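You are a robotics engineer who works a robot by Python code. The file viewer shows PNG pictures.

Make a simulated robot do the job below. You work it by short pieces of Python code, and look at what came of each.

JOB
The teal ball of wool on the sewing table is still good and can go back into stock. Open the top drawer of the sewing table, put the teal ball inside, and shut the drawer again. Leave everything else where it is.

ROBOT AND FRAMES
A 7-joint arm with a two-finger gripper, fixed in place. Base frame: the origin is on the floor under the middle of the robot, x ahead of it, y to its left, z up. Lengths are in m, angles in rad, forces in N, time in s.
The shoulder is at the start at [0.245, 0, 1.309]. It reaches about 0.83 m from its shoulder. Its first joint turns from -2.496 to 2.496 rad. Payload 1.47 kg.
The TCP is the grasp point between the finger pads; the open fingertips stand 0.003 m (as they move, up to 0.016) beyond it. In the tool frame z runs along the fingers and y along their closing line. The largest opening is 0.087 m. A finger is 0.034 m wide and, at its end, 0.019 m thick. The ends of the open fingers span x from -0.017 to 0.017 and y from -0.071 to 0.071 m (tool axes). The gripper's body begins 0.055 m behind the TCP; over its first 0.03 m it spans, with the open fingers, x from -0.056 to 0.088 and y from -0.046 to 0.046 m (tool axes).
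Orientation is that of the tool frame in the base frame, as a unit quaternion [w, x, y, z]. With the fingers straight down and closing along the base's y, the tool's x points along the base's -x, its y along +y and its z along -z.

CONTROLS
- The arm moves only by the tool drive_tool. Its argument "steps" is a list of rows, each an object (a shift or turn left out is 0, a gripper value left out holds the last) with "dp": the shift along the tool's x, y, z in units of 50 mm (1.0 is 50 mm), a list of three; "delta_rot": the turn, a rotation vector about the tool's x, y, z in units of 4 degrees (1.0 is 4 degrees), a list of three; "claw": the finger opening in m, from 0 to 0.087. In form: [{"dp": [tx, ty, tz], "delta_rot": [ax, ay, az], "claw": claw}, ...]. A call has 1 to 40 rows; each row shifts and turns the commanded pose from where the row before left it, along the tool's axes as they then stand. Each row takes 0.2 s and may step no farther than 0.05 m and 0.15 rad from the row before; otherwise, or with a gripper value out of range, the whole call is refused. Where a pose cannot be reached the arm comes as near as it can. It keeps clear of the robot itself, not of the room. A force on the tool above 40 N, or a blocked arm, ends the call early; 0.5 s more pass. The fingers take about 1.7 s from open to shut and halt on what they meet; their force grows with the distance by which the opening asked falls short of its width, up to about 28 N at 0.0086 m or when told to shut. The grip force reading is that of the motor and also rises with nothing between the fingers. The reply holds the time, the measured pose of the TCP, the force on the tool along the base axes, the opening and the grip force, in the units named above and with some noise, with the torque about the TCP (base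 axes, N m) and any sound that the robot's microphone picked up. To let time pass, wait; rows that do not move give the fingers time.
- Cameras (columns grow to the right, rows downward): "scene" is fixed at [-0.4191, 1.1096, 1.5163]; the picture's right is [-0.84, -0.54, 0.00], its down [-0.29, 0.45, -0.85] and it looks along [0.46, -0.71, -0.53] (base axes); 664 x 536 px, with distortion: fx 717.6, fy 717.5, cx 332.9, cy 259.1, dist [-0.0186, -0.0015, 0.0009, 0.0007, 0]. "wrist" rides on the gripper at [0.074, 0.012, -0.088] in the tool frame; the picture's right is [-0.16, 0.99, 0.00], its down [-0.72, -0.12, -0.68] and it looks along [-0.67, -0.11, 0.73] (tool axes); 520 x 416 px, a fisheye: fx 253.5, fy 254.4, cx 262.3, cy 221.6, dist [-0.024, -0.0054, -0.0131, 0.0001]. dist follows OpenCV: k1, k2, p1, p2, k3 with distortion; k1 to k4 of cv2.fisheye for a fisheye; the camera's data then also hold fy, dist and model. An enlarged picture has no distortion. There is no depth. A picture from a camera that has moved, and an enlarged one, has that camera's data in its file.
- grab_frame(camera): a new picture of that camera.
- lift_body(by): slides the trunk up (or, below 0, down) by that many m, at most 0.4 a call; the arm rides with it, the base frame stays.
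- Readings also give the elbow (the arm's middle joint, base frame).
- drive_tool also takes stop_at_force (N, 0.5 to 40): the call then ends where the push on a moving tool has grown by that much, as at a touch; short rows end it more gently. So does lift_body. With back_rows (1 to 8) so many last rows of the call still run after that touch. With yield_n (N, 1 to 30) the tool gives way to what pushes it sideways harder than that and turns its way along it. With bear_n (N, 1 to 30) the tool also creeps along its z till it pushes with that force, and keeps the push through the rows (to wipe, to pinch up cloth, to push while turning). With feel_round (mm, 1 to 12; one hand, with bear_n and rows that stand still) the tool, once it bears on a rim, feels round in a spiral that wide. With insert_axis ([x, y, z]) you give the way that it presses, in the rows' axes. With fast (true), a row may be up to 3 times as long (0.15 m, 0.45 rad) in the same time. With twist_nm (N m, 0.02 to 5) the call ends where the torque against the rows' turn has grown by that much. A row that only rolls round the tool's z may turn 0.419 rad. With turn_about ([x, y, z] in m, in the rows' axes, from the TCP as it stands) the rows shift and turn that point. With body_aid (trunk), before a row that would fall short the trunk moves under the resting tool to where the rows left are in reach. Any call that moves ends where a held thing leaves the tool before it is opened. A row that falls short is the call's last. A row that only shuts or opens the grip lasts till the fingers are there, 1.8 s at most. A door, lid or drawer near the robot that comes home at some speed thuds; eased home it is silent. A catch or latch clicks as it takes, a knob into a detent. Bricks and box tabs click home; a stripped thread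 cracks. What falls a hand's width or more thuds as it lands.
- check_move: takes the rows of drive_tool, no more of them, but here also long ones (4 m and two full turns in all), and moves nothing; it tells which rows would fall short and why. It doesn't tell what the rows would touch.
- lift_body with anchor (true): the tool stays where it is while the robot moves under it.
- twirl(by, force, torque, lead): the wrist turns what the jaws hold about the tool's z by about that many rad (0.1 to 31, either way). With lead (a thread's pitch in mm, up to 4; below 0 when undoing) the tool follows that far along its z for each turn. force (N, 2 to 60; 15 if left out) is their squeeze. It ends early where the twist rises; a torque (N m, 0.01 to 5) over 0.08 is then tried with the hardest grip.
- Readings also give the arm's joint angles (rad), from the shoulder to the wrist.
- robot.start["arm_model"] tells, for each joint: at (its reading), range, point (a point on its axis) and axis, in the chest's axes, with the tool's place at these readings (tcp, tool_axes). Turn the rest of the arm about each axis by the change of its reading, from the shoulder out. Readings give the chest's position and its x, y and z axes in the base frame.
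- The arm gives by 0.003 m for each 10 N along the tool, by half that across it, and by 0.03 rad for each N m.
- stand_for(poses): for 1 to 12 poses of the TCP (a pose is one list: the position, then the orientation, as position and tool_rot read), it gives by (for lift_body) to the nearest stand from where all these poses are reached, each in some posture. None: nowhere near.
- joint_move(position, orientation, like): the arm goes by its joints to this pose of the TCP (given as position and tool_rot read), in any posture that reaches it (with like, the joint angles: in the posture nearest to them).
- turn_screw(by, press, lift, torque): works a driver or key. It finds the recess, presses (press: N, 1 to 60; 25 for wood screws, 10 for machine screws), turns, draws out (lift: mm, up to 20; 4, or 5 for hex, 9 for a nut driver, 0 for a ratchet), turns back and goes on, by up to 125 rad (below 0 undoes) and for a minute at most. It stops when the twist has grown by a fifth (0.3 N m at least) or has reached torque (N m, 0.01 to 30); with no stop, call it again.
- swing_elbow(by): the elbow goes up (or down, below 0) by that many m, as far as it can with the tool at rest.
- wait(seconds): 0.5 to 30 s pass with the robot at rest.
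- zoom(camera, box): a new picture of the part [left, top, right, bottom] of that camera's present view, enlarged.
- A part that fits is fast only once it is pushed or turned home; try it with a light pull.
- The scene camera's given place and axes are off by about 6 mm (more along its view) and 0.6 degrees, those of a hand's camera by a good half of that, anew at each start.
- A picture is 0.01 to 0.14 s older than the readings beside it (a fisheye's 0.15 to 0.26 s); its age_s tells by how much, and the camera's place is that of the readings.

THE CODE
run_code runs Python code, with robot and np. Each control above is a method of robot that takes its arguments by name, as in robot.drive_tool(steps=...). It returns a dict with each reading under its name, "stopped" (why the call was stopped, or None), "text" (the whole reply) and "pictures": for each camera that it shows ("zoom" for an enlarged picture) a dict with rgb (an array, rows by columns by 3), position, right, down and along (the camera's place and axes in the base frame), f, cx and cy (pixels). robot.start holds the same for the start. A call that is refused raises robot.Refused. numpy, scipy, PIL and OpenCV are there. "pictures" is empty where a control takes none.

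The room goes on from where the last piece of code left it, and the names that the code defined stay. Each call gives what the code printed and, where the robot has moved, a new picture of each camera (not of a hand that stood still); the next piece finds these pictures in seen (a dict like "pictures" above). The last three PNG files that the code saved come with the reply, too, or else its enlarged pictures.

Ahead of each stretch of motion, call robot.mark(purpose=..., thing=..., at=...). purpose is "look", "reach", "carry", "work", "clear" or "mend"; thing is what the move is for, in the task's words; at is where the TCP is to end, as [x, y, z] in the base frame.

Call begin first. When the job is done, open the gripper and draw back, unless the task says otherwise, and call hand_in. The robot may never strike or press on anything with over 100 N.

Request:
begin()

```text
The code runs in /workdir/runs/start0.
t: 0.0
position: [0.1184, 0.4396, 0.9343]
tool_rot: [0.0, 0.0, 1.0, 0.0]
contact_force: [0.5, -0.5, 0.0]
moment: [-0.03, -0.03, 0.02]
grip_width: 0.0868
finger_force: 0.0
joint angles: [-1.234, 0.391, -0.457, 0.192, -0.354, -0.686, 1.937]
elbow: [0.1757, 0.2902, 1.1168]
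trunk travel left (down, up): [-0.599, 0.641]
chest position: [0.0002, -0.0006, 1.2251]
chest axes: [[1.0, 0.0004, 0.0], [-0.0004, 1.0, 0.0], [0.0, 0.0, 1.0]]
at 0 s; pictures: scene, wrist
```

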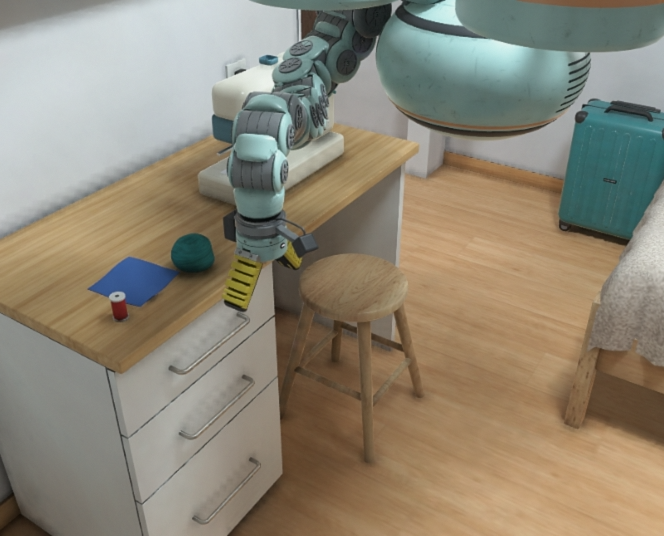

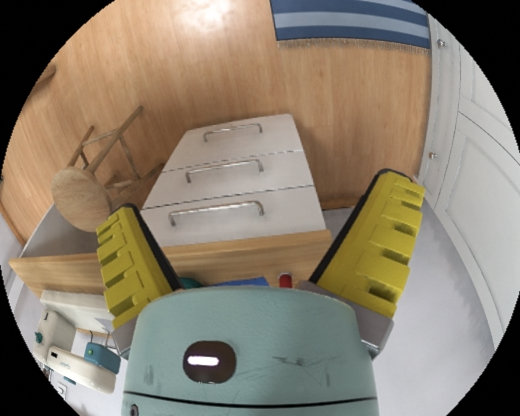

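```python
import cv2, json
from PIL import Image
s=robot.start
print(s.keys())
for k,v in s.items():
    if k not in('pictures',): print(k, v)
for c,p in s['pictures'].items():
    print(c,{k:(v if k!='rgb' else v.shape) for k,v in p.items()})
z1=robot.zoom(camera='scene',box=[80,210,300,390])
z2=robot.zoom(camera='wrist',box=[130,100,350,300])
for z in (z1,z2):
    print({k:(v if k!='rgb' else v.shape) for k,v in z['pictures']['zoom'].items()})
```

```text
dict_keys(['stopped', 'text', 't', 'position', 'tool_rot', 'contact_force', 'moment', 'grip_width', 'finger_force', 'joint angles', 'elbow', 'trunk travel left (down, up)', 'chest position', 'chest axes', 'pictures', 'arm_model'])
stopped None
text t: 0.0
position: [0.1184, 0.4396, 0.9343]
tool_rot: [0.0, 0.0, 1.0, 0.0]
contact_force: [0.5, -0.5, 0.0]
moment: [-0.03, -0.03, 0.02]
grip_width: 0.0868
finger_force: 0.0
joint angles: [-1.234, 0.391, -0.457, 0.192, -0.354, -0.686, 1.937]
elbow: [0.1757, 0.2902, 1.1168]
trunk travel left (down, up): [-0.599, 0.641]
chest position: [0.0002, -0.0006, 1.2251]
chest axes: [[1.0, 0.0004, 0.0], [-0.0004, 1.0, 0.0], [0.0, 0.0, 1.0]]
t 0.0
position [0.1184, 0.4396, 0.9343]
tool_rot [0.0, 0.0, 1.0, 0.0]
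contact_force [0.5, -0.5, 0.0]
moment [-0.03, -0.03, 0.02]
grip_width 0.0868
finger_force 0.0
joint angles [-1.234, 0.391, -0.457, 0.192, -0.354, -0.686, 1.937]
elbow [0.1757, 0.2902, 1.1168]
trunk travel left (down, up) [-0.599, 0.641]
chest position [0.0002, -0.0006, 1.2251]
chest axes [[1.0, 0.0004, 0.0], [-0.0004, 1.0, 0.0], [0.0, 0.0, 1.0]]
arm_model {'at': [-1.23412, 0.39095, -0.45693, 0.19129, -0.35413, -0.68591, 1.93644], 'range': [[-2.46091, 2.46091], [-0.41888, 0.64577], [-0.62832, 0.62832], [-0.29671, 0.64577], [-2.86234, 2.86234], [-0.68068, 0.68068], [-3.00197, 3.00197]], 'point': [[0.245, 0.0, 0.085], [0.2618, 0.0481, -0.0768], [0.2694, 0.1325, -0.1113], [0.1772, 0.2912, -0.105], [0.1624, 0.3299, -0.0831], [0.12, 0.4405, -0.1062], [0.12, 0.4405, -0.1662]], 'axis': [[0.0, 0.0, -1.0], [2.8316, -0.9911, 0.0], [-0.256, -0.7313, -1.8438], [3.2705, 1.949, -1.227], [-0.3163, 0.8253, 0.4678], [2.8012, 1.074, -0.0006], [-0.0001, -0.0002, -1.0]], 'slides': [False, False, False, False, False, False, False], 'tcp': [0.12, 0.4404, -0.2886], 'tool_axes': [[-1.0, -0.0004, 0.0001], [-0.0004, 1.0, -0.0002], [-0.0001, -0.0002, -1.0]]}
scene {'position': array([-0.4191,  1.1096,  1.5163]), 'right': array([-0.8395, -0.5434,  0.    ]), 'down': array([-0.2887,  0.4461, -0.8471]), 'along': array([ 0.4604, -0.7111, -0.5314]), 'f': 717.6, 'cx': 332.9, 'cy': 259.1, 'fy': 717.5, 'dist': array([-0.0186, -0.0015,  0.0009,  0.0007,  0.    ]), 'model': 'radial', 'age_s': 0.044, 'rgb': (536, 664, 3)}
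wrist {'position': array([0.0469, 0.4531, 1.0248]), 'right': array([1.569e-01, 9.877e-01, 3.000e-04]), 'down': array([ 0.7234, -0.1151,  0.6807]), 'along': array([ 0.6723, -0.1066, -0.7325]), 'f': 253.5, 'cx': 262.3, 'cy': 221.6, 'fy': 254.4, 'dist': array([-0.024 , -0.0054, -0.0131,  0.0001]), 'model': 'fisheye', 'age_s': 0.233, 'rgb': (416, 520, 3)}
{'position': array([-0.4191,  1.1096,  1.5163]), 'right': array([-0.8395, -0.5434,  0.    ]), 'down': array([-0.2887,  0.4461, -0.8471]), 'along': array([ 0.4604, -0.7111, -0.5314]), 'f': 2131.3, 'cx': 757.7, 'cy': 146.4, 'age_s': 0.044, 'rgb': (536, 664, 3)}
{'position': array([0.0469, 0.4531, 1.0248]), 'right': array([1.569e-01, 9.877e-01, 3.000e-04]), 'down': array([ 0.7234, -0.1151,  0.6807]), 'along': array([ 0.6723, -0.1066, -0.7325]), 'f': 498.5, 'cx': 321.7, 'cy': 318.1, 'age_s': 0.233, 'rgb': (520, 520, 3)}
at 0 s; pictures: 002_zoom.png, 003_zoom.png
```

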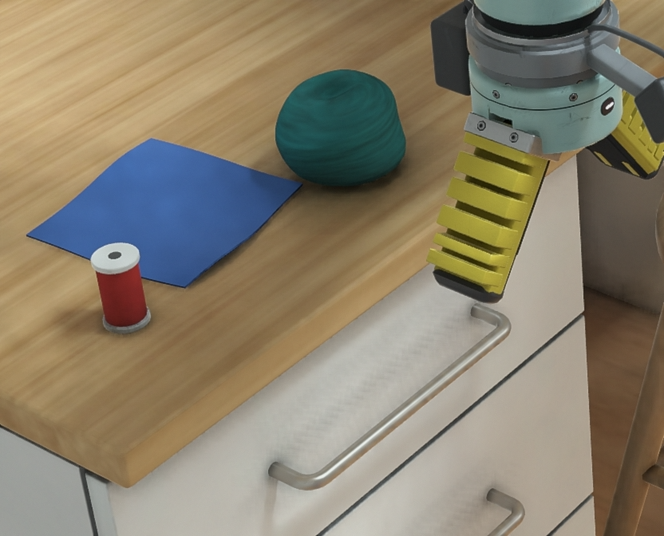

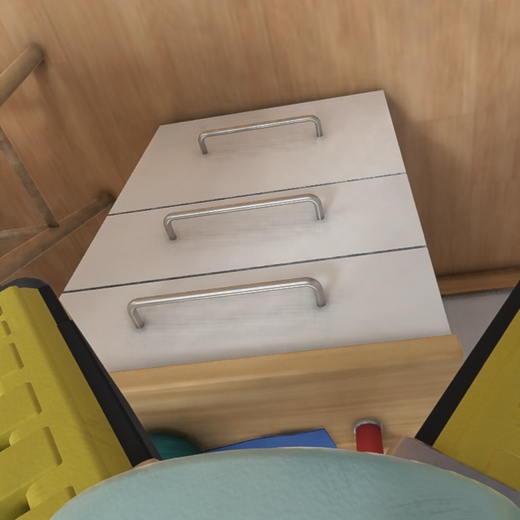

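```python
from scipy.spatial.transform import Rotation as Rot
def ray(p,uv):
    u,v=uv
    K=np.array([[p['f'],0,p['cx']],[0,p.get('fy',p['f']),p['cy']],[0,0,1.]])
    pt=np.array([[[u,v]]],float)
    if p.get('model')=='fisheye': xy=cv2.fisheye.undistortPoints(pt,K,np.array(p['dist'],float))[0,0]
    elif p.get('model')=='radial': xy=cv2.undistortPoints(pt,K,np.array(p['dist'],float))[0,0]
    else: xy=[(u-K[0,2])/K[0,0],(v-K[1,2])/K[1,1]]
    d=xy[0]*np.array(p['right'])+xy[1]*np.array(p['down'])+np.array(p['along'])
    return np.array(p['position'],float),d/np.linalg.norm(d)
def proj(p,X):
    X=np.atleast_2d(X).astype(float)
    Rm=np.array([p['right'],p['down'],p['along']]); Xc=(X-p['position'])@Rm.T
    K=np.array([[p['f'],0,p['cx']],[0,p.get('fy',p['f']),p['cy']],[0,0,1.]])
    if p.get('model')=='fisheye': return cv2.fisheye.projectPoints(Xc[:,None],np.zeros(3),np.zeros(3),K,np.array(p['dist'],float))[0][:,0]
    return cv2.projectPoints(Xc,np.zeros(3),np.zeros(3),K,np.array(p.get('dist',np.zeros(5)),float))[0][:,0]
def tri(*obs):
    A=np.zeros((3,3));b=np.zeros(3);rs=[]
    for p,uv in obs:
        o,d=ray(p,uv);M=np.eye(3)-np.outer(d,d);A+=M;b+=M@o;rs.append((o,M))
    X=np.linalg.solve(A,b)
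    return X.round(4),[round(float(np.linalg.norm(M@(X-o))),4) for o,M in rs]
def onplane(p,uv,ax,val):
    o,d=ray(p,uv);return (o+d*(val-o[ax])/d[ax]).round(4)
S0=s['pictures']['scene'];W0=s['pictures']['wrist'];ZS=z1['pictures']['zoom'];ZW=z2['pictures']['zoom']
print('handle foot +y',tri((ZS,(274,469)),(ZW,(321,304))))
print('handle foot -y',tri((ZS,(476,312)),(ZW,(140,326))))
print('table corner top',tri((ZS,(127,459)),(ZW,(463,348))))
print('table corner bot',tri((ZS,(129,487)),(ZW,(458,335))))
print('spool base',tri((ZS,(127,320)),(ZW,(368,428))))
print('handle2 foot -y',tri((ZS,(491,495)),(ZW,(172,238))))
print('drawer1 bottom -y',tri((ZS,(584,313)),(ZW,(62,293))))
print('drawer1 bottom +y',tri((S0,(128,437)),(ZW,(426,246))))
print('drawer2 bottom +y',tri((S0,(141,503)),(ZW,(406,173))))
print('drawer2 bottom -y',tri((S0,(278,376)),(ZW,(108,214))))
print('drawer3 bottom -y',tri((S0,(282,473)),(ZW,(160,125))))
za=robot.zoom(camera='scene',box=[155,295,265,385])
zb=robot.zoom(camera='wrist',box=[160,170,280,260])
zc=robot.zoom(camera='scene',box=[140,210,250,300])
```

```text
handle foot +y (array([0.4122, 0.395 , 0.6084]), [0.0033, 0.0033])
handle foot -y (array([0.4367, 0.1639, 0.5806]), [0.0032, 0.0032])
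table corner top (array([0.3816, 0.5258, 0.7244]), [0.003, 0.003])
table corner bot (array([0.3855, 0.5258, 0.7029]), [0.002, 0.002])
spool base (array([0.484 , 0.4322, 0.7245]), [0.0004, 0.0004])
handle2 foot -y (array([0.4169, 0.1806, 0.4253]), [0.0071, 0.0071])
drawer1 bottom -y (array([0.4357, 0.0315, 0.4976]), [0.0074, 0.0074])
drawer1 bottom +y (array([0.4064, 0.5229, 0.5355]), [0.0048, 0.0048])
drawer2 bottom +y (array([0.4068, 0.523 , 0.3523]), [0.0065, 0.0065])
drawer2 bottom -y (array([0.4046, 0.0669, 0.3506]), [0.0085, 0.0085])
drawer3 bottom -y (array([0.4017, 0.0719, 0.0159]), [0.011, 0.011])
at 0 s; pictures: 004_zoom.png, 005_zoom.png, 006_zoom.png
```

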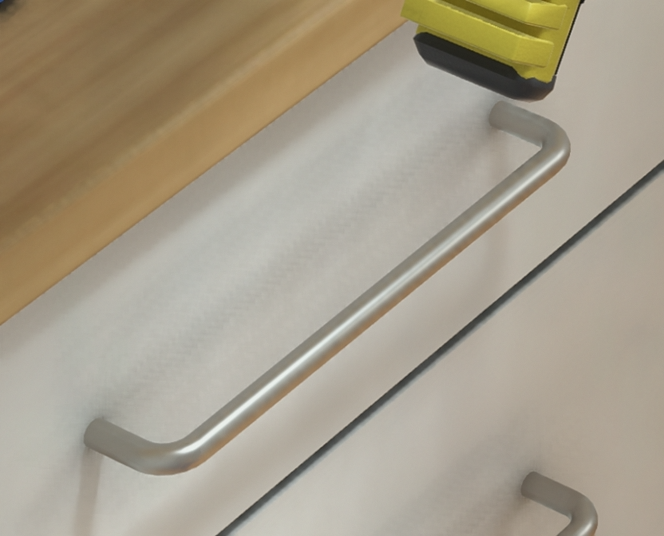

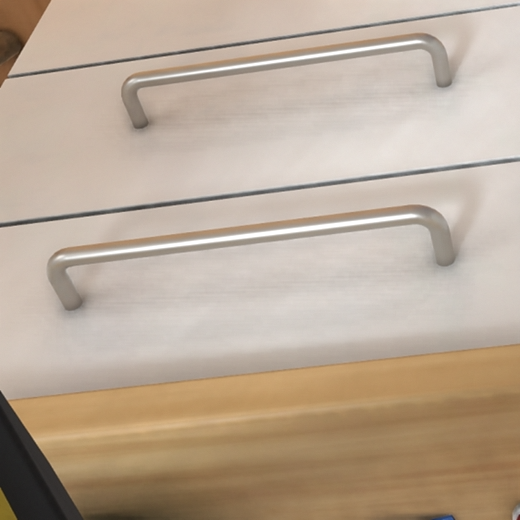

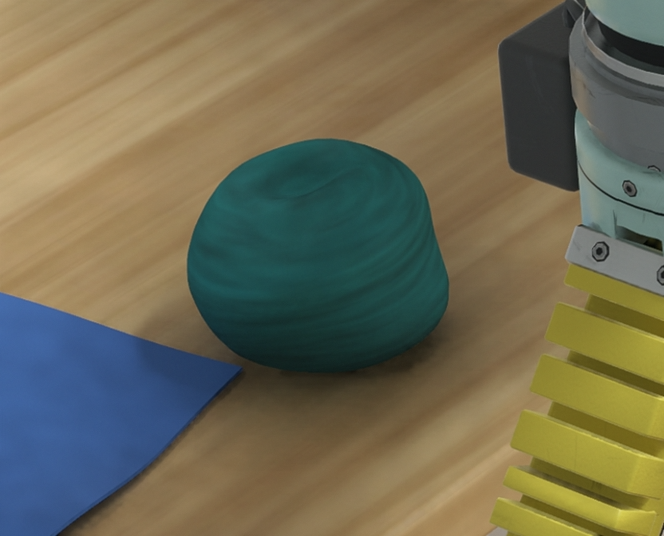

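```python
ZA=za['pictures']['zoom'];ZB=zb['pictures']['zoom'];ZC=zc['pictures']['zoom']
zd=robot.zoom(camera='scene',box=[90,340,310,536]);ZD=zd['pictures']['zoom']
ze=robot.zoom(camera='scene',box=[180,0,440,210]);ZE=ze['pictures']['zoom']
zf=robot.zoom(camera='scene',box=[200,180,360,320]);ZF=zf['pictures']['zoom']
```

```text
at 0 s; pictures: 007_zoom.png, 008_zoom.png, 009_zoom.png
```

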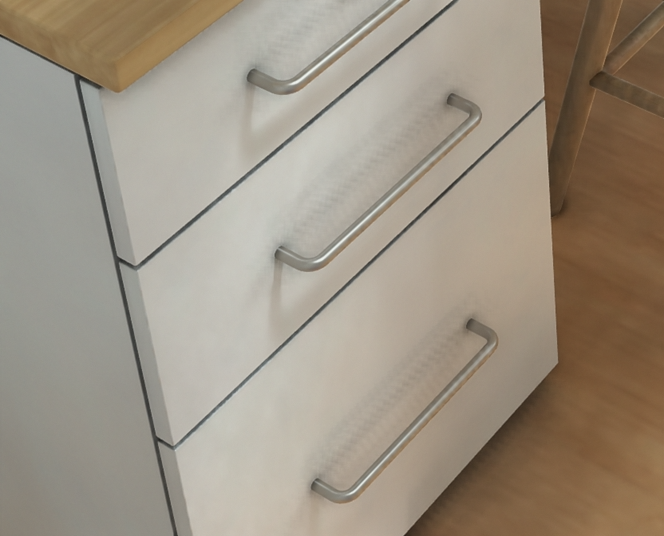

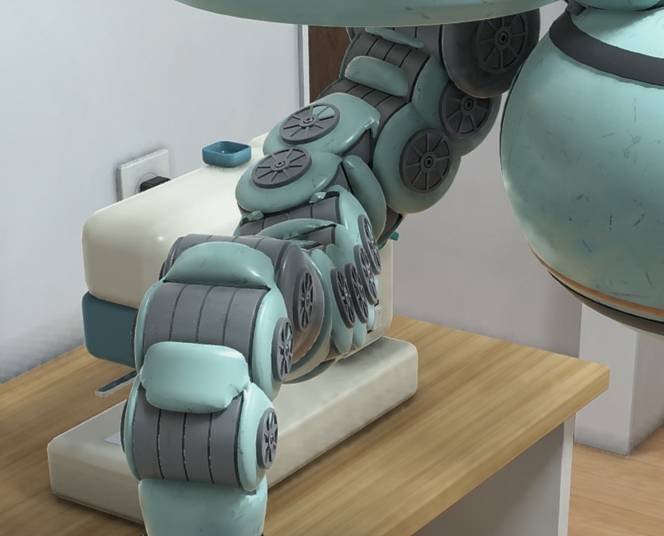

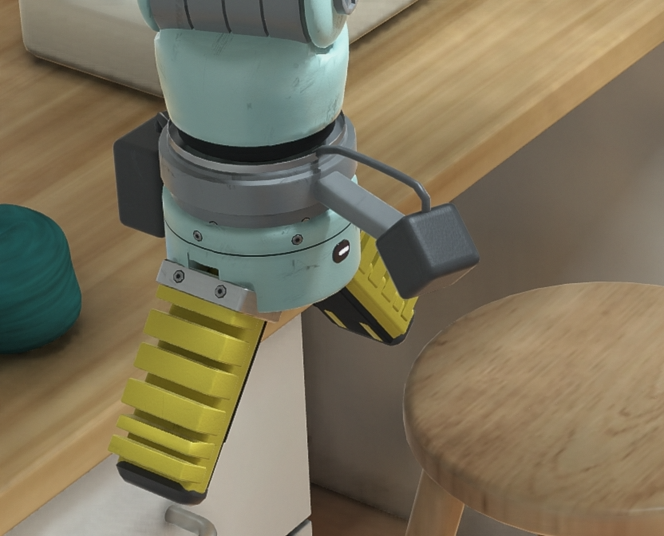

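```python
from scipy.optimize import least_squares
def adj(p,d):
    q=dict(p);R_=Rot.from_rotvec(d[3:6]).as_matrix()
    q['position']=np.array(p['position'])+d[:3]
    for k in('right','down','along'): q[k]=R_@np.array(p[k])
    return q
def adjw(p,d):
    # offsets in the camera's own axes
    q=dict(p);C=np.array([p['right'],p['down'],p['along']]).T
    q['position']=np.array(p['position'])+C@d[:3]
    C2=C@Rot.from_rotvec(d[3:6]).as_matrix()
    q['right'],q['down'],q['along']=C2.T
    return q
names=['xf','yc','th','hw','hh','z1','z2','z3','g1','g2','g3','so','zt','ov','ovs','tt']
x0=np.array([0.41,0.3,0,0.22,0.1,0.61,0.44,0.2,0.53,0.35,0.03,0.04,0.725,0.02,0.005,0.03])
def P(m,n,s_,z):
    c,sn=np.cos(m['th']),np.sin(m['th'])
    return np.array([m['xf']+c*n-sn*s_,m['yc']+sn*n+c*s_,z])
obs=[('s',ZA,(95,434),lambda m:P(m,0,m['hh'],m['z1'])),('s',ZA,(499,115),lambda m:P(m,0,-m['hh'],m['z1'])),
('s',ZA,(531,484),lambda m:P(m,0,-m['hh'],m['z2'])),('s',ZD,(281,253),lambda m:P(m,0,m['hh'],m['z2'])),
('s',ZD,(316,485),lambda m:P(m,0,m['hh'],m['z3'])),('s',ZD,(471,324),lambda m:P(m,0,-m['hh'],m['z3'])),
('s',ZD,(136,267),lambda m:P(m,0,m['hw'],m['g1'])),('s',ZD,(174,446),lambda m:P(m,0,m['hw'],m['g2'])),
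('s',ZD,(545,98),lambda m:P(m,0,-m['hw'],m['g2'])),('s',ZD,(558,363),lambda m:P(m,0,-m['hw'],m['g3'])),
('s',ZS,(584,313),lambda m:P(m,0,-m['hw'],m['g1'])),
('s',ZS,(129,487),lambda m:P(m,-m['ov'],m['hw']+m['ovs'],m['zt']-m['tt'])),
('s',ZS,(125,456),lambda m:P(m,-m['ov'],m['hw']+m['ovs'],m['zt'])),
('w',ZB,(446,261),lambda m:P(m,0,m['hh'],m['z1'])),('w',ZB,(74,305),lambda m:P(m,0,-m['hh'],m['z1'])),
('w',ZB,(445,83),lambda m:P(m,0,m['hh'],m['z2'])),('w',ZB,(141,125),lambda m:P(m,0,-m['hh'],m['z2'])),
('w',ZW,(319.5,136),lambda m:P(m,0,m['hh'],m['z3'])),('w',ZW,(205,153),lambda m:P(m,0,-m['hh'],m['z3'])),
('w',ZW,(426,246),lambda m:P(m,0,m['hw'],m['g1'])),('w',ZW,(62,293),lambda m:P(m,0,-m['hw'],m['g1'])),
('w',ZW,(406,173),lambda m:P(m,0,m['hw'],m['g2'])),('w',ZW,(108,214),lambda m:P(m,0,-m['hw'],m['g2'])),
('w',ZW,(383,90),lambda m:P(m,0,m['hw'],m['g3'])),('w',ZW,(160,125),lambda m:P(m,0,-m['hw'],m['g3'])),
('w',ZW,(458,335),lambda m:P(m,-m['ov'],m['hw']+m['ovs'],m['zt']-m['tt'])),
]
# points on lines along the cabinet's width: (cam, picture, pixel, n, z)
lobs=[('s',ZA,(370,311),lambda m:(-m['so'],m['z1'])),('w',ZB,(250,234),lambda m:(-m['so'],m['z1'])),('w',ZB,(290,60),lambda m:(-m['so'],m['z2'])),
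('s',ZE,(609,368),lambda m:(-m['ov'],m['zt'])),('s',ZE,(608,388),lambda m:(-m['ov'],m['zt']-m['tt']))]
def res(x,show=False):
    m=dict(zip(names,x));ds=x[len(names):len(names)+6];dw=x[len(names)+6:len(names)+12];r=[]
    for c,p,uv,fn in obs:
        q=adj(p,ds) if c=='s' else adjw(p,dw)
        e=(proj(q,fn(m))[0]-uv)/p['f']/(0.0007 if c=='s' else 0.002);r+=list(e)
    for c,p,uv,fn in lobs:
        q=adj(p,ds) if c=='s' else adjw(p,dw);n,z=fn(m)
        o,d=ray(q,uv);a=P(m,n,0,z);t=P(m,n,1,z)-a;nn=np.cross(t,a-o);nn/=np.linalg.norm(nn)
        r.append(nn@d/(0.0007 if c=='s' else 0.002))
    r+=list(ds[:3]/0.005)+list(ds[3:]/0.007)+list(dw[:3]/0.003)+list(dw[3:]/0.005)
    return np.array(r)
sol=least_squares(res,np.r_[x0,np.zeros(12)],x_scale=0.01)
cov=np.linalg.inv(sol.jac.T@sol.jac);sd=np.sqrt(np.diag(cov))
for n,v,e in zip(names+['s']*6+['w']*6,sol.x,sd): print(n,round(v,4),round(e,4))
print(sol.fun.round(1))
M=dict(zip(names,sol.x));DS=sol.x[16:22];DW=sol.x[22:28]
ZCa=adj(ZC,DS)
for z in (0.025,0.03,0.035): print('ball',z,onplane(ZCa,(318,258),2,M['zt']+z))
Sa=adj(S0,DS)
for nm,uv in dict(m1=(199,193),m2=(344,154),spool=(122,318),c1=(88,289),c2=(129,256),c3=(180,272),c4=(142,307)).items(): print(nm,onplane(Sa,uv,2,M['zt']))
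for nm,uv in dict(l1=(369,461),l2=(420,396),l3=(335,361),l4=(282,418)).items(): print(nm,onplane(Sa,uv,2,0))
print('stool',onplane(Sa,(354,283),2,0.45))
```

```text
xf 0.3903 0.0049
yc 0.3012 0.0041
th -0.0036 0.0042
hw 0.2223 0.0017
hh 0.1002 0.0008
z1 0.6289 0.0047
z2 0.4593 0.0058
z3 0.1985 0.0076
g1 0.551 0.0052
g2 0.3706 0.0064
g3 0.0317 0.0089
so 0.0323 0.001
zt 0.7393 0.0042
ov 0.0222 0.0017
ovs 0.0018 0.001
tt 0.0227 0.0013
s -0.0006 0.0041
s -0.0018 0.0045
s 0.0017 0.0042
s -0.0003 0.0021
s 0.0014 0.0025
s -0.0076 0.0038
w 0.0007 0.0029
w -0.0003 0.0027
w 0.0005 0.0029
w -0.0007 0.0027
w 0.0053 0.0032
w 0.0013 0.0031
[-0.  -0.  -0.2 -0.1 -0.3  0.1 -1.1 -0.3 -0.3 -0.3 -0.6  0.1  1.   0.2
  0.9  1.  -0.  -0.4  0.5 -0.   0.3 -0.3  0.7 -0.2 -0.9 -0.2 -0.1 -0.4
 -0.3 -0.4 -0.2  0.2  0.1 -0.3  0.5 -0.5  0.3 -0.1  0.1  0.7  0.4 -0.2
 -0.2 -0.  -0.4  1.3 -0.  -0.2  0.1  0.3  0.   0.   0.4  0.2 -0.6 -0.6
 -0.1 -0.1 -0.4  0.3 -0.   0.2 -1.1  0.2 -0.1  0.2 -0.1  1.1  0.3]
ball 0.025 [0.4725 0.2276 0.7643]
ball 0.03 [0.4665 0.2335 0.7693]
ball 0.035 [0.4606 0.2393 0.7743]
m1 [ 0.6753 -0.0171  0.7393]
m2 [ 0.5032 -0.3989  0.7393]
spool [0.4591 0.4353 0.7393]
c1 [0.5832 0.4049 0.7393]
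c2 [0.6054 0.277  0.7393]
c3 [0.4753 0.2653 0.7393]
c4 [0.4531 0.3913 0.7393]
l1 [ 0.2328 -0.1054  0.    ]
l2 [ 0.2309 -0.4127  0.    ]
l3 [ 0.5372 -0.4116  0.    ]
l4 [ 0.531  -0.1102  0.    ]
stool [ 0.381 -0.257  0.45 ]
at 0 s; pictures: none, as the robot has not moved
```

```python
AM=s['arm_model']
def fk(q,chest=np.array([0,0,1.2251]),pts=False):
    T=np.eye(4);out=[]
    for i in range(7):
        a=np.array(AM['axis'][i]);p=np.array(AM['point'][i])
        out.append(T[:3,:3]@p+T[:3,3]+chest)
        R_=Rot.from_rotvec(a*(q[i]-AM['at'][i])).as_matrix();Ti=np.eye(4);Ti[:3,:3]=R_;Ti[:3,3]=p-R_@p;T=T@Ti
    pos=T[:3,:3]@np.array(AM['tcp'])+T[:3,3]+chest;Rm=T[:3,:3]@np.array(AM['tool_axes']).T
    return (pos,Rm,out) if pts else (pos,Rm)
def quat(Rm):
    q=Rot.from_matrix(Rm).as_quat();return [float(q[3]),float(q[0]),float(q[1]),float(q[2])]
def rmat(q): return Rot.from_quat([q[1],q[2],q[3],q[0]]).as_matrix()
def Rh(a,sg):
    a=np.radians(a);z=np.array([np.cos(a),0,-np.sin(a)]);x=np.array([0,sg,0.]);return np.array([x,np.cross(z,x),z]).T
Rd=rmat([0,0,1,0])
def pose(p,Rm): return [float(v) for v in p]+quat(Rm)
for sg in (1,-1):
  for a in (0,15,25,35,45):
    ps=[pose([0.358,0.301,0.629],Rh(a,sg)),pose([0.25,0.301,0.629],Rh(a,sg)),pose([0.12,0.301,0.629],Rh(a,sg)),pose(np.array([0.12,0.301,0.629])-0.04*Rh(a,sg)[:,2],Rh(a,sg))]
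    r=robot.stand_for(poses=ps)
    r2=robot.stand_for(poses=ps+[pose([0.467,0.233,0.77],Rh(90,sg)),pose([0.467,0.233,0.86],Rh(90,sg)),pose([0.27,0.28,0.85],Rh(90,sg)),pose([0.27,0.28,0.6],Rh(90,sg))])
    print(sg,a,r['text'],'|',r2['text'])
# ball size
c=np.array([0.4665,0.2335,0.769]);D=np.linalg.norm(c-ZCa['position'])
im=ZC['rgb'].astype(int);mask=((im[...,1]-im[...,0])>12)&(im[...,2]<im[...,1]+15)&(im[...,0]<70)
n,lab,st,_=cv2.connectedComponentsWithStats(mask.astype(np.uint8));mk=(lab==lab[258,318]).astype(np.uint8)
ct=max(cv2.findContours(mk,cv2.RETR_EXTERNAL,cv2.CHAIN_APPROX_NONE)[0],key=len)[:,0]
d0=(c-ZCa['position'])/D;e1=np.cross(d0,[0,0,1]);e1/=np.linalg.norm(e1);e2=np.cross(e1,d0)
rr=np.array([ray(ZCa,uv)[1] for uv in ct]);a1=rr@e1/(rr@d0)*D;a2=rr@e2/(rr@d0)*D
print(e1,a1.min(),a1.max(),np.ptp(a1),a2.min(),a2.max(),np.ptp(a2))
ballS=rr.copy()
```

```text
1 0 by: None | by: None
1 15 by: None | by: None
1 25 by: None | by: None
1 35 by: None | by: None
1 45 by: -0.2 | by: None
-1 0 by: None | by: None
-1 15 by: None | by: None
-1 25 by: None | by: None
-1 35 by: None | by: None
-1 45 by: -0.2 | by: None
[-0.70230458 -0.71187659  0.        ] -0.04302139023050951 0.04166590036817961 0.08468729059868912 -0.037917025839945745 0.03984212893865936 0.07775915477860511
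at 0 s; pictures: scene, wrist
```

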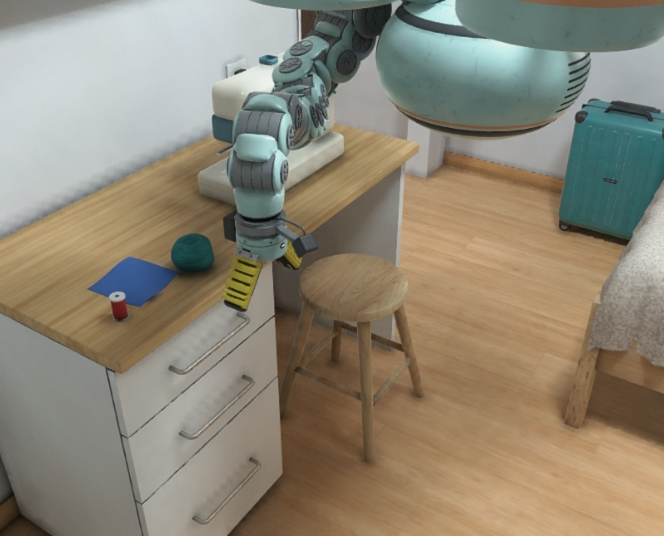

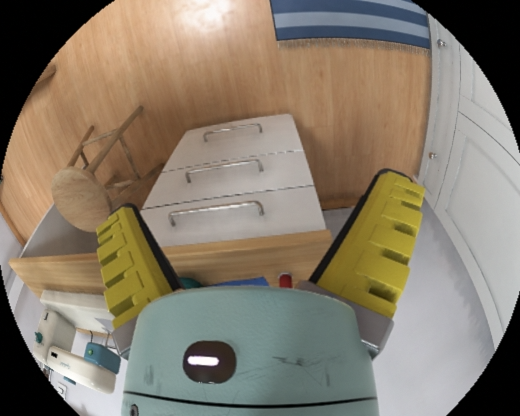

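```python
import time
lo=np.array(AM['range'])[:,0];hi=np.array(AM['range'])[:,1]
AX=np.array(AM['axis']);PT=np.array(AM['point']);AT=np.array(AM['at']);TC=np.array(AM['tcp']);TA=np.array(AM['tool_axes']).T
def fkj(q,dz):
    R_=np.eye(3);t=np.array([0,0,1.2251+dz]);ps=[];ws=[]
    for i in range(7):
        ps.append(R_@PT[i]+t);ws.append(R_@AX[i])
        Ri=cv2.Rodrigues(AX[i]*(q[i]-AT[i]))[0];t=t+R_@(PT[i]-Ri@PT[i]);R_=R_@Ri
    p=R_@TC+t;ps=np.array(ps);ws=np.array(ws)
    return p,R_@TA,np.vstack([np.cross(ws,p-ps).T,ws.T]),ps
SC=1/np.linalg.norm(AX,axis=1)
def ik(p,Rm,dz,q0,it=80,center=0.0):
    q=np.clip(q0,lo,hi).copy()
    for k in range(it):
        pp,RR,J,ps=fkj(q,dz);e=np.r_[p-pp,0.25*cv2.Rodrigues(Rm@RR.T)[0][:,0]]
        if np.linalg.norm(e)<1e-4 and (center==0 or k>it-10):break
        J=J.copy();J[3:]*=0.25;w=SC.copy()
        for _ in range(3):
            Jw=J*w;Ji=Jw.T@np.linalg.inv(Jw@Jw.T+1e-4*np.eye(6));d=Ji@e
            if center and k<it-15:
                u=(2*q-lo-hi)/(hi-lo);d=d+(np.eye(7)-Ji@Jw)@(-center*u**5*(w>0))
            d=d/max(1,np.abs(d).max()/0.3);dq=d*w
            bad=((q<=lo+1e-9)&(dq<0))|((q>=hi-1e-9)&(dq>0))
            if not bad.any():break
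            w[bad]=0
        q=np.clip(q+dq,lo,hi)
    return q,np.linalg.norm(e)
rng=np.random.default_rng(0)
def best(p,Rm,dz,n=4):
    b=None
    for i in range(n):
        q0=AT.copy() if i==0 else np.clip(AT+rng.normal(size=7)*np.array([.6,.2,.4,.2,1,.2,2]),lo,hi)
        q,e=ik(np.array(p),Rm,dz,q0,center=0.1)
        if e<1e-3:
            mg=1-np.abs((2*q-lo-hi)/(hi-lo))[:6].max()
            if b is None or mg>b[0]:b=(mg,q)
    return b
t0=time.time()
dzs=[0.15,0.1,0.05,0,-0.05,-0.1,-0.15,-0.2,-0.25,-0.3]
print(' '*22,dzs)
def line(nm,p,Rm):
    print(nm.ljust(22),' '.join(('%.2f'%b[0] if b else ' -- ') for b in [best(p,Rm,dz) for dz in dzs]))
for a in (25,35,45,55):
    for x in (0.358,0.12): line(f'h a{a} x{x}',[x,0.301,0.629],Rh(a,1))
line('ball',[0.467,0.233,0.77],Rd);line('ball up',[0.467,0.233,0.86],Rd);line('dr up',[0.27,0.30,0.82],Rd);line('dr',[0.27,0.30,0.6],Rd)
print(time.time()-t0)
```

```text
[0.15, 0.1, 0.05, 0, -0.05, -0.1, -0.15, -0.2, -0.25, -0.3]
h a25 x0.358            --   --   --   --   --   --  0.27 0.16 0.17 0.18
h a25 x0.12             --   --   --   --   --   --   --   --   --  0.00
h a35 x0.358            --   --   --   --   --  0.32  --  0.29 0.19 0.18
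h a35 x0.12             --   --   --   --   --   --   --   --   --  0.08
h a45 x0.358            --   --   --   --   --  0.30 0.24 0.22 0.18 0.15
h a45 x0.12             --   --   --   --   --   --   --   --   --  0.17
h a55 x0.358            --   --   --   --  0.48 0.28 0.25 0.20 0.15 0.10
h a55 x0.12             --   --   --   --   --   --  0.27 0.28 0.17 0.18
ball                    --  0.52 0.38 0.26 0.19 0.22 0.05  --   --   -- 
ball up                0.49 0.28 0.20 0.17 0.10  --   --   --   --   -- 
dr up                  0.49 0.30 0.14 0.15 0.12 0.05  --   --   --   -- 
dr                      --   --   --   --  0.55 0.36 0.22 0.11 0.09 0.05
6.178837299346924
at 0 s; pictures: none, as the robot has not moved
```

```python
from scipy.spatial.transform import Slerp
def track(way,q0,n=10):
    q=q0.copy();out=[]
    for (p0,R0,d0_),(p1,R1,d1) in zip(way[:-1],way[1:]):
        rv=Rot.from_matrix(R0.T@R1).as_rotvec();emax=0
        for t in np.linspace(0,1,n+1)[1:]:
            q,e=ik(np.array(p0)*(1-t)+np.array(p1)*t,R0@Rot.from_rotvec(rv*t).as_matrix(),d0_*(1-t)+d1*t,q,it=35,center=0.05);emax=max(e,emax)
        out.append((q.copy(),emax,e,fkj(q,d1)[3]))
    return out
p0=np.array(s['position'])
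np.set_printoptions(precision=3,suppress=True,linewidth=160)
for a in (30,35,40,45):
  for dz in (-0.2,-0.25,-0.3):
    R_=Rh(a,-1);H=np.array([0.355,0.301,0.632]);pre=H-0.08*R_[:,2]
    way=[(p0,Rd,0),(pre-[0,0,dz],R_,0),(pre,R_,dz),(H,R_,dz),(H-[0.22,0,0],R_,dz),(H-[0.22,0,0]-0.03*R_[:,2],R_,dz)]
    o=track(way,AT)
    print(a,dz,[round(x[1],3) for x in o],o[2][0],o[3][0],o[4][0])
    print('    ',robot.stand_for(poses=[pose(w[0],w[1]) for w in way[2:]])['text'] if dz==-0.2 else '')
```

```text
30 -0.2 [np.float64(0.0), np.float64(0.0), np.float64(0.0), np.float64(0.0), np.float64(0.004)] [-1.315  0.348 -0.362 -0.241 -1.19  -0.478  1.518] [-2.047  0.31  -0.211  0.034 -0.868 -0.667  0.95 ] [-2.29   0.326 -0.083  0.06  -0.76  -0.681  0.84 ]
     by: None
30 -0.25 [np.float64(0.0), np.float64(0.0), np.float64(0.0), np.float64(0.0), np.float64(0.0)] [-1.206  0.406 -0.479 -0.272 -1.018 -0.477  1.486] [-1.989  0.395 -0.256 -0.062 -0.726 -0.641  1.083] [-2.086  0.401 -0.22  -0.031 -0.714 -0.675  1.004]
     
30 -0.3 [np.float64(0.0), np.float64(0.0), np.float64(0.0), np.float64(0.0), np.float64(0.0)] [-1.186  0.481 -0.543 -0.292 -0.821 -0.453  1.373] [-1.955  0.462 -0.289 -0.109 -0.621 -0.639  1.09 ] [-2.064  0.469 -0.242 -0.08  -0.621 -0.672  1.016]
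     
35 -0.2 [np.float64(0.0), np.float64(0.0), np.float64(0.0), np.float64(0.0), np.float64(0.0)] [-1.202  0.357 -0.426 -0.252 -1.17  -0.461  1.514] [-1.959  0.341 -0.254 -0.018 -0.789 -0.623  1.057] [-2.047  0.353 -0.228  0.006 -0.753 -0.653  0.995]
     by: -0.3
35 -0.25 [np.float64(0.0), np.float64(0.0), np.float64(0.0), np.float64(0.0), np.float64(0.0)] [-1.147  0.423 -0.515 -0.279 -0.976 -0.445  1.459] [-1.916  0.416 -0.295 -0.086 -0.663 -0.609  1.122] [-2.009  0.429 -0.261 -0.064 -0.634 -0.638  1.059]
     
35 -0.3 [np.float64(0.0), np.float64(0.0), np.float64(0.0), np.float64(0.0), np.float64(0.0)] [-1.149  0.503 -0.561 -0.295 -0.764 -0.416  1.317] [-1.887  0.482 -0.327 -0.123 -0.553 -0.611  1.102] [-1.989  0.493 -0.282 -0.101 -0.542 -0.642  1.04 ]
     
40 -0.2 [np.float64(0.0), np.float64(0.0), np.float64(0.0), np.float64(0.0), np.float64(0.0)] [-1.117  0.369 -0.473 -0.261 -1.146 -0.436  1.501] [-1.88   0.363 -0.294 -0.052 -0.732 -0.585  1.118] [-1.959  0.383 -0.272 -0.039 -0.677 -0.609  1.074]
     by: -0.2
40 -0.25 [np.float64(0.0), np.float64(0.0), np.float64(0.0), np.float64(0.0), np.float64(0.0)] [-1.097  0.441 -0.542 -0.285 -0.933 -0.411  1.422] [-1.845  0.434 -0.333 -0.106 -0.605 -0.577  1.145] [-1.928  0.452 -0.304 -0.09  -0.562 -0.604  1.092]
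     
40 -0.3 [np.float64(0.0), np.float64(0.0), np.float64(0.0), np.float64(0.0), np.float64(0.0)] [-1.107  0.525 -0.578 -0.297 -0.7   -0.381  1.244] [-1.822  0.501 -0.361 -0.137 -0.485 -0.582  1.102] [-1.912  0.516 -0.323 -0.118 -0.463 -0.612  1.049]
     
45 -0.2 [np.float64(0.0), np.float64(0.0), np.float64(0.0), np.float64(0.0), np.float64(0.0)] [-1.047  0.381 -0.508 -0.268 -1.119 -0.407  1.48 ] [-1.807  0.382 -0.331 -0.08  -0.682 -0.548  1.157] [-1.874  0.406 -0.316 -0.072 -0.616 -0.57   1.121]
     by: -0.2
45 -0.25 [np.float64(0.0), np.float64(0.0), np.float64(0.0), np.float64(0.0), np.float64(0.0)] [-1.05   0.459 -0.563 -0.289 -0.886 -0.374  1.375] [-1.779  0.452 -0.367 -0.124 -0.547 -0.543  1.154] [-1.848  0.474 -0.346 -0.111 -0.494 -0.57   1.107]
     
45 -0.3 [np.float64(0.0), np.float64(0.0), np.float64(0.0), np.float64(0.0), np.float64(0.0)] [-1.066  0.547 -0.587 -0.297 -0.629 -0.347  1.153] [-1.763  0.52  -0.39  -0.149 -0.417 -0.55   1.091] [-1.837  0.539 -0.36  -0.133 -0.384 -0.582  1.042]
at 0 s; pictures: scene, wrist
```

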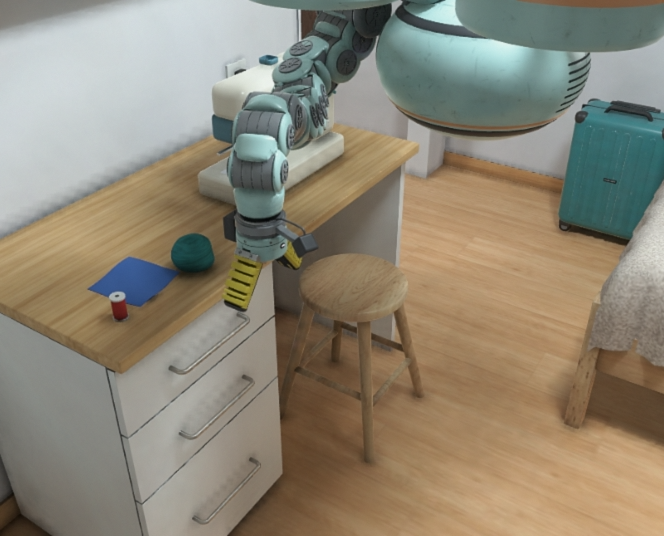

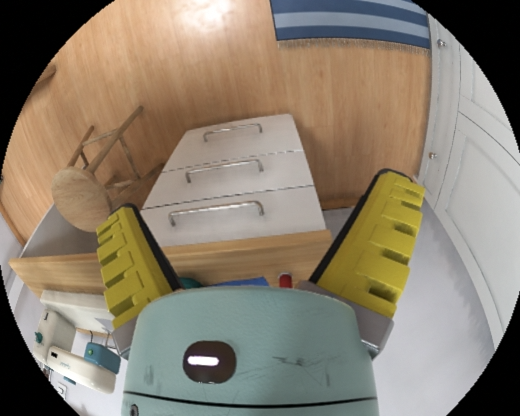

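```python
RH=Rh(40,-1);H=np.array([0.355,0.301,0.632]);pre=H-0.07*RH[:,2]
o=track([(p0,Rd,0),(pre+[0,0,0.2],RH,0),(pre,RH,-0.2),(H,RH,-0.2),(H-[0.23,0,0],RH,-0.2)],AT)
for x in o: print(x[0],round(x[1],4));print(x[3].T)
from scipy.interpolate import splprep,splev,BSpline
cur={'p':np.array(s['position']),'R':rmat(s['tool_rot']),'r':s}
def upd(r,pr=True):
    cur['p']=np.array(r['position']);cur['R']=rmat(r['tool_rot']);cur['r']=r
    if pr: print(r['text'])
    return r
def to_rows(poses,claws=None,p=None,R_=None):
    p=cur['p'] if p is None else p;R_=cur['R'] if R_ is None else R_;rows=[]
    for i,(pn,Rn) in enumerate(poses):
        row={'dp':[float(v) for v in R_.T@(pn-p)/0.05],'delta_rot':[float(v) for v in Rot.from_matrix(R_.T@Rn).as_rotvec()/np.radians(4)]}
        if claws is not None and claws[i] is not None: row['claw']=float(claws[i])
        rows.append(row);p,R_=pn,Rn
    return rows
def ease(n):
    v=np.minimum(1,np.minimum(np.arange(n)+0.7,n-np.arange(n)-0.5)/max(1.5,min(3,n/3)));return np.cumsum(v)/v.sum()
def path(ctrl,R1=None,step=0.035,rstep=0.12,rwin=(0,1),p=None,R0=None):
    """smooth curve from the present pose by control points (corners are rounded)"""
    p=cur['p'] if p is None else p;R0=cur['R'] if R0 is None else R0;R1=R0 if R1 is None else R1
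    C=np.array([p]+[np.array(c,float) for c in ctrl]);k=min(2,len(C)-1)
    kn=np.r_[[0]*k,np.linspace(0,1,len(C)-k+1),[1]*k];X=BSpline(kn,C,k)(np.linspace(0,1,400))
    L=np.r_[0,np.cumsum(np.linalg.norm(np.diff(X,axis=0),axis=1))];u=L/L[-1]
    rv=Rot.from_matrix(R0.T@R1).as_rotvec();f=np.clip((u-rwin[0])/(rwin[1]-rwin[0]),0,1)
    cost=np.r_[0,np.cumsum(np.maximum(np.diff(L)/step,np.diff(f)*np.linalg.norm(rv)/rstep))]
    n=max(2,int(np.ceil(cost[-1])))
    while np.diff(np.r_[0,ease(n)]).max()*cost[-1]>1.0:n+=1
    out=[]
    for e in ease(n)*cost[-1]:
        out.append((np.array([np.interp(e,cost,X[:,j]) for j in range(3)]),R0@Rot.from_rotvec(rv*np.interp(e,cost,f)).as_matrix()))
    return out
ps=path([pre+[0,0,0.2]],RH,rstep=0.135)
rows=to_rows(ps,[0.03]+[None]*(len(ps)-1))
print(len(rows));print(robot.check_move(steps=rows)['text'])
```

```text
[-1.311  0.44  -0.487 -0.259 -0.826 -0.429  1.391] 0.0
[[0.245 0.258 0.26  0.147 0.129 0.162 0.208]
 [0.    0.049 0.138 0.281 0.289 0.301 0.301]
 [1.31  1.148 1.126 1.152 1.11  0.994 0.956]]
[-1.303  0.44  -0.492 -0.257 -0.825 -0.431  1.389] 0.0
[[0.245 0.258 0.261 0.148 0.13  0.162 0.208]
 [0.    0.049 0.138 0.28  0.288 0.301 0.301]
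 [1.11  0.948 0.926 0.952 0.91  0.794 0.756]]
[-1.117  0.368 -0.473 -0.261 -1.146 -0.437  1.501] 0.0
[[0.245 0.267 0.284 0.206 0.186 0.215 0.261]
 [0.    0.046 0.126 0.293 0.296 0.301 0.301]
 [1.11  0.948 0.908 0.909 0.866 0.749 0.711]]
[-1.917  0.359 -0.282 -0.034 -0.73  -0.599  1.087] 0.0
[[ 0.245  0.228  0.182  0.04   0.006 -0.015  0.031]
 [ 0.     0.048  0.115  0.229  0.251  0.301  0.301]
 [ 1.11   0.948  0.906  0.881  0.857  0.749  0.711]]
16
would fall short: row 9, 10, 11, 12, 13, 14 (row 9: joint 2, 3 at its end (1 is at the shoulder); short by 0.009 m and 0.052 rad; another posture of the arm reaches the last pose; with body_aid the robot looks for a place from which the rows are in reach)
at 0 s; pictures: scene, wrist
```

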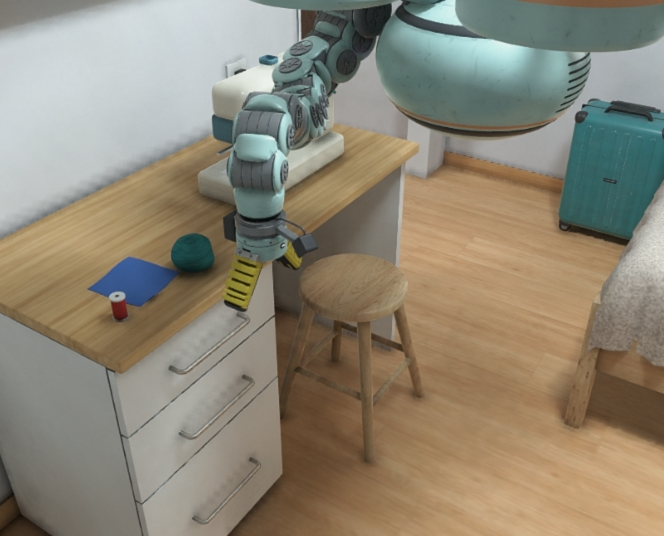

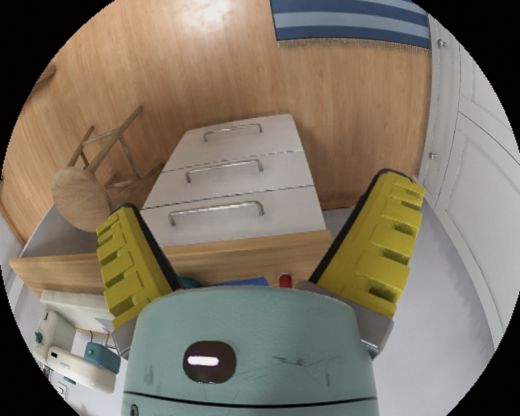

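```python
def chk(poses,claws=None):
    return robot.check_move(steps=to_rows(poses,claws))['text']
for up in (0.2,0.17,0.15):
  for rw in ((0,1),(0,0.75)):
    U=np.array([0,0,up])
    ps=path([pre+U],RH,rstep=0.135,rwin=rw)
    ex=[(H+U-0.035*RH[:,2],RH),(H+U,RH)]+[(H+U-[d,0,0],RH) for d in np.linspace(0.03,0.24,8)]+[(H+U-[0.24,0,0]-0.03*RH[:,2],RH)]
    print(up,rw,len(ps),chk(ps+ex))
```

```text
0.2 (0, 1) 16 would fall short: row 9, 10, 11, 12, 13, 14, 24, 25, 26, 27 (row 9: joint 2, 3 at its end (1 is at the shoulder); short by 0.009 m and 0.052 rad; another posture of the arm reaches the last pose; with body_aid the robot looks for a place from which the rows are in reach)
0.2 (0, 0.75) 18 would fall short: row 14, 15, 16, 17, 27, 28, 29 (row 14: joint 2, 3 at its end (1 is at the shoulder); short by 0.014 m and 0.122 rad; another posture of the arm reaches the last pose; with body_aid the robot looks for a place from which the rows are in reach)
0.17 (0, 1) 16 would fall short: row 11, 13, 14, 15, 25, 26, 27 (row 11: joint 2, 3 at its end (1 is at the shoulder); short by 0.01 m and 0.07 rad; another posture of the arm reaches the last pose; with body_aid the robot looks for a place from which the rows are in reach)
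0.17 (0, 0.75) 18 would fall short: row 15, 16, 17, 28, 29 (row 15: joint 2, 3, 4 at its end (1 is at the shoulder); short by 0.006 m and 0.017 rad; another posture of the arm reaches the last pose; with body_aid the robot looks for a place from which the rows are in reach)
0.15 (0, 1) 16 would fall short: row 13, 14, 15, 25, 26, 27 (row 13: joint 3, 4 at its end (1 is at the shoulder); short by 0.008 m and 0.052 rad; the last pose is in reach with the trunk moved by -0.05 m; with body_aid the robot looks for a place from which the rows are in reach)
0.15 (0, 0.75) 18 would fall short: row 16, 17, 28, 29 (row 16: joint 3, 4 at its end (1 is at the shoulder); short by 0.018 m and 0.0 rad; the last pose is in reach with the trunk moved by -0.05 m; with body_aid the robot looks for a place from which the rows are in reach)
at 0 s; pictures: scene, wrist
```

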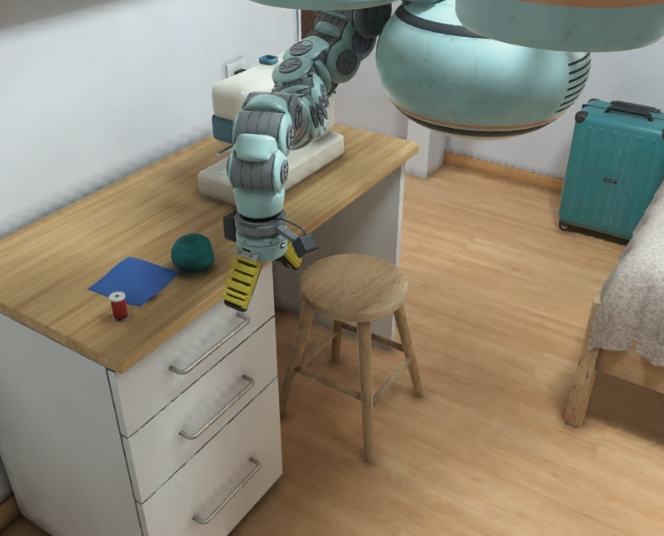

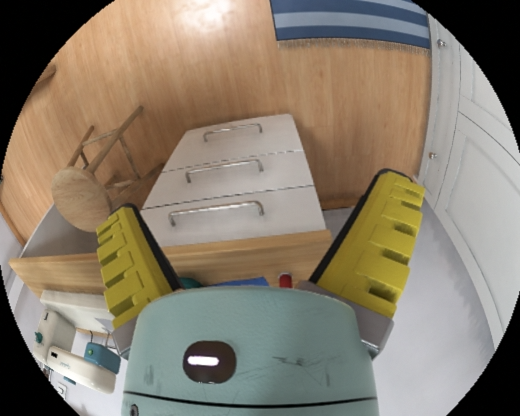

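```python
import re
def short(t):
    return t.replace('would fall short: ','').replace(' (1 is at the shoulder)','').split('; with body_aid')[0][:170]
t0=time.time()
for a in (35,40,45):
  for up in (0.15,0.2,0.25,0.3):
    for y in (0.301,0.34):
      R_=Rh(a,-1);H_=np.array([0.355,y,0.632]);U=np.array([0,0,up]);pre_=H_-0.06*R_[:,2]
      ps=path([[0.24,0.42,(0.934+pre_[2]+up)/2],pre_+U],R_,rstep=0.135)
      ex=[(H_+U-0.03*R_[:,2],R_),(H_+U,R_)]+[(H_+U-[d,0,0],R_) for d in np.linspace(0.02,0.24,12)]+[(H_+U-[0.24,0,0]-0.03*R_[:,2],R_)]
      print(a,up,y,len(ps),short(chk(ps+ex)))
print(time.time()-t0)
```

```text
35 0.15 0.301 17 row 31, 32 (row 31: the arm would meet the robot's body; short by 0.018 m and 0.0 rad; no clear posture reaches the last pose from here; it does with the tool turned by [
35 0.15 0.34 17 row 29, 30, 31, 32 (row 29: the arm can't take that pose from this posture; short by 0.02 m and 0.0 rad; no clear posture reaches the last pose from here; it does with th
35 0.2 0.301 17 row 14, 15, 16, 17, 30, 31, 32 (row 14: joint 2, 3, 4 at its end; short by 0.011 m and 0.07 rad; no clear posture reaches the last pose from here; it does with the tool t
35 0.2 0.34 17 row 31, 32 (row 31: the arm would meet the robot's body; short by 0.017 m and 0.0 rad; no clear posture reaches the last pose from here; it does with the tool turned by [
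35 0.25 0.301 17 row 11, 12, 13, 14, 15, 16, 27, 28, 29, 30, 31, 32 (row 11: joint 2, 3 at its end; short by 0.008 m and 0.052 rad; no clear posture reaches the last pose from here; it do
35 0.25 0.34 17 row 14, 15, 16, 28, 29, 30, 31, 32 (row 14: joint 2, 3 at its end; short by 0.017 m and 0.122 rad; no clear posture reaches the last pose from here; it does with the tool
35 0.3 0.301 17 row 10, 11, 12, 13, 14, 15, 16, 18, 26, 27, 28, 29, 30, 31, 32 (row 10: joint 2, 3 at its end; short by 0.006 m and 0.035 rad; no clear posture reaches the last pose from
35 0.3 0.34 17 row 12, 13, 14, 15, 16, 18, 26, 27, 28, 29, 30, 31, 32 (row 12: joint 2, 3 at its end; short by 0.008 m and 0.052 rad; no clear posture reaches the last pose from here; i
40 0.15 0.301 16 row 14, 15, 29, 30, 31 (row 14: joint 3, 4 at its end; short by 0.012 m and 0.07 rad; the last pose is in reach with the trunk moved by -0.05 m
40 0.15 0.34 16 row 29, 30, 31 (row 29: the arm would meet the robot's body; short by 0.013 m and 0.0 rad; the last pose is in reach with the trunk moved by -0.1 m
40 0.2 0.301 16 row 11, 12, 13, 14, 16, 27, 28, 29, 30, 31 (row 11: joint 2, 3 at its end; short by 0.01 m and 0.07 rad; another posture of the arm reaches the last pose
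40 0.2 0.34 16 row 14, 15, 29, 30, 31 (row 14: joint 2, 3, 4 at its end; short by 0.005 m and 0.035 rad; the last pose is in reach with the trunk moved by -0.05 m
40 0.25 0.301 16 row 10, 11, 12, 13, 14, 15, 25, 26, 27, 28, 29, 30, 31 (row 10: joint 2, 3 at its end; short by 0.017 m and 0.122 rad; another posture of the arm reaches the last pose
40 0.25 0.34 16 row 12, 13, 14, 15, 26, 27, 28, 29, 30, 31 (row 12: joint 2, 3 at its end; short by 0.017 m and 0.14 rad; another posture of the arm reaches the last pose
40 0.3 0.301 16 row 9, 10, 11, 12, 13, 14, 15, 17, 24, 25, 26, 27, 28, 29, 30, 31 (row 9: joint 2, 3 at its end; short by 0.01 m and 0.07 rad; another posture of the arm reaches the last
40 0.3 0.34 16 row 11, 12, 13, 14, 15, 25, 26, 27, 28, 29, 30, 31 (row 11: joint 2, 3 at its end; short by 0.016 m and 0.122 rad; another posture of the arm reaches the last pose
45 0.15 0.301 16 row 13, 14, 15, 29, 30, 31 (row 13: joint 2, 3, 4 at its end; short by 0.017 m and 0.105 rad; another posture of the arm reaches the last pose
45 0.15 0.34 16 row 30, 31 (row 30: the arm would meet the robot's body; short by 0.006 m and 0.0 rad; the last pose is in reach with the trunk moved by -0.05 m
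45 0.2 0.301 16 row 10, 11, 12, 13, 14, 15, 26, 27, 28, 29, 30, 31 (row 10: joint 2, 3 at its end; short by 0.011 m and 0.07 rad; another posture of the arm reaches the last pose
45 0.2 0.34 16 row 12, 13, 14, 15, 28, 29, 30, 31 (row 12: joint 2, 3 at its end; short by 0.006 m and 0.035 rad; another posture of the arm reaches the last pose
45 0.25 0.301 16 row 9, 10, 11, 12, 13, 14, 15, 25, 26, 27, 28, 29, 30, 31 (row 9: joint 2, 3 at its end; short by 0.011 m and 0.07 rad; another posture of the arm reaches the last pose
45 0.25 0.34 16 row 11, 12, 13, 14, 15, 25, 26, 27, 28, 29, 30, 31 (row 11: joint 2, 3 at its end; short by 0.016 m and 0.122 rad; another posture of the arm reaches the last pose
45 0.3 0.301 16 row 9, 10, 11, 12, 13, 14, 15, 24, 25, 26, 27, 28, 29, 30, 31 (row 9: joint 2, 3 at its end; short by 0.021 m and 0.122 rad; the last pose is in reach with the trunk move
45 0.3 0.34 16 row 10, 11, 12, 13, 14, 15, 25, 26, 27, 28, 29, 30, 31 (row 10: joint 2, 3 at its end; short by 0.01 m and 0.07 rad; another posture of the arm reaches the last pose
13.713322401046753
at 0 s; pictures: scene, wrist
```

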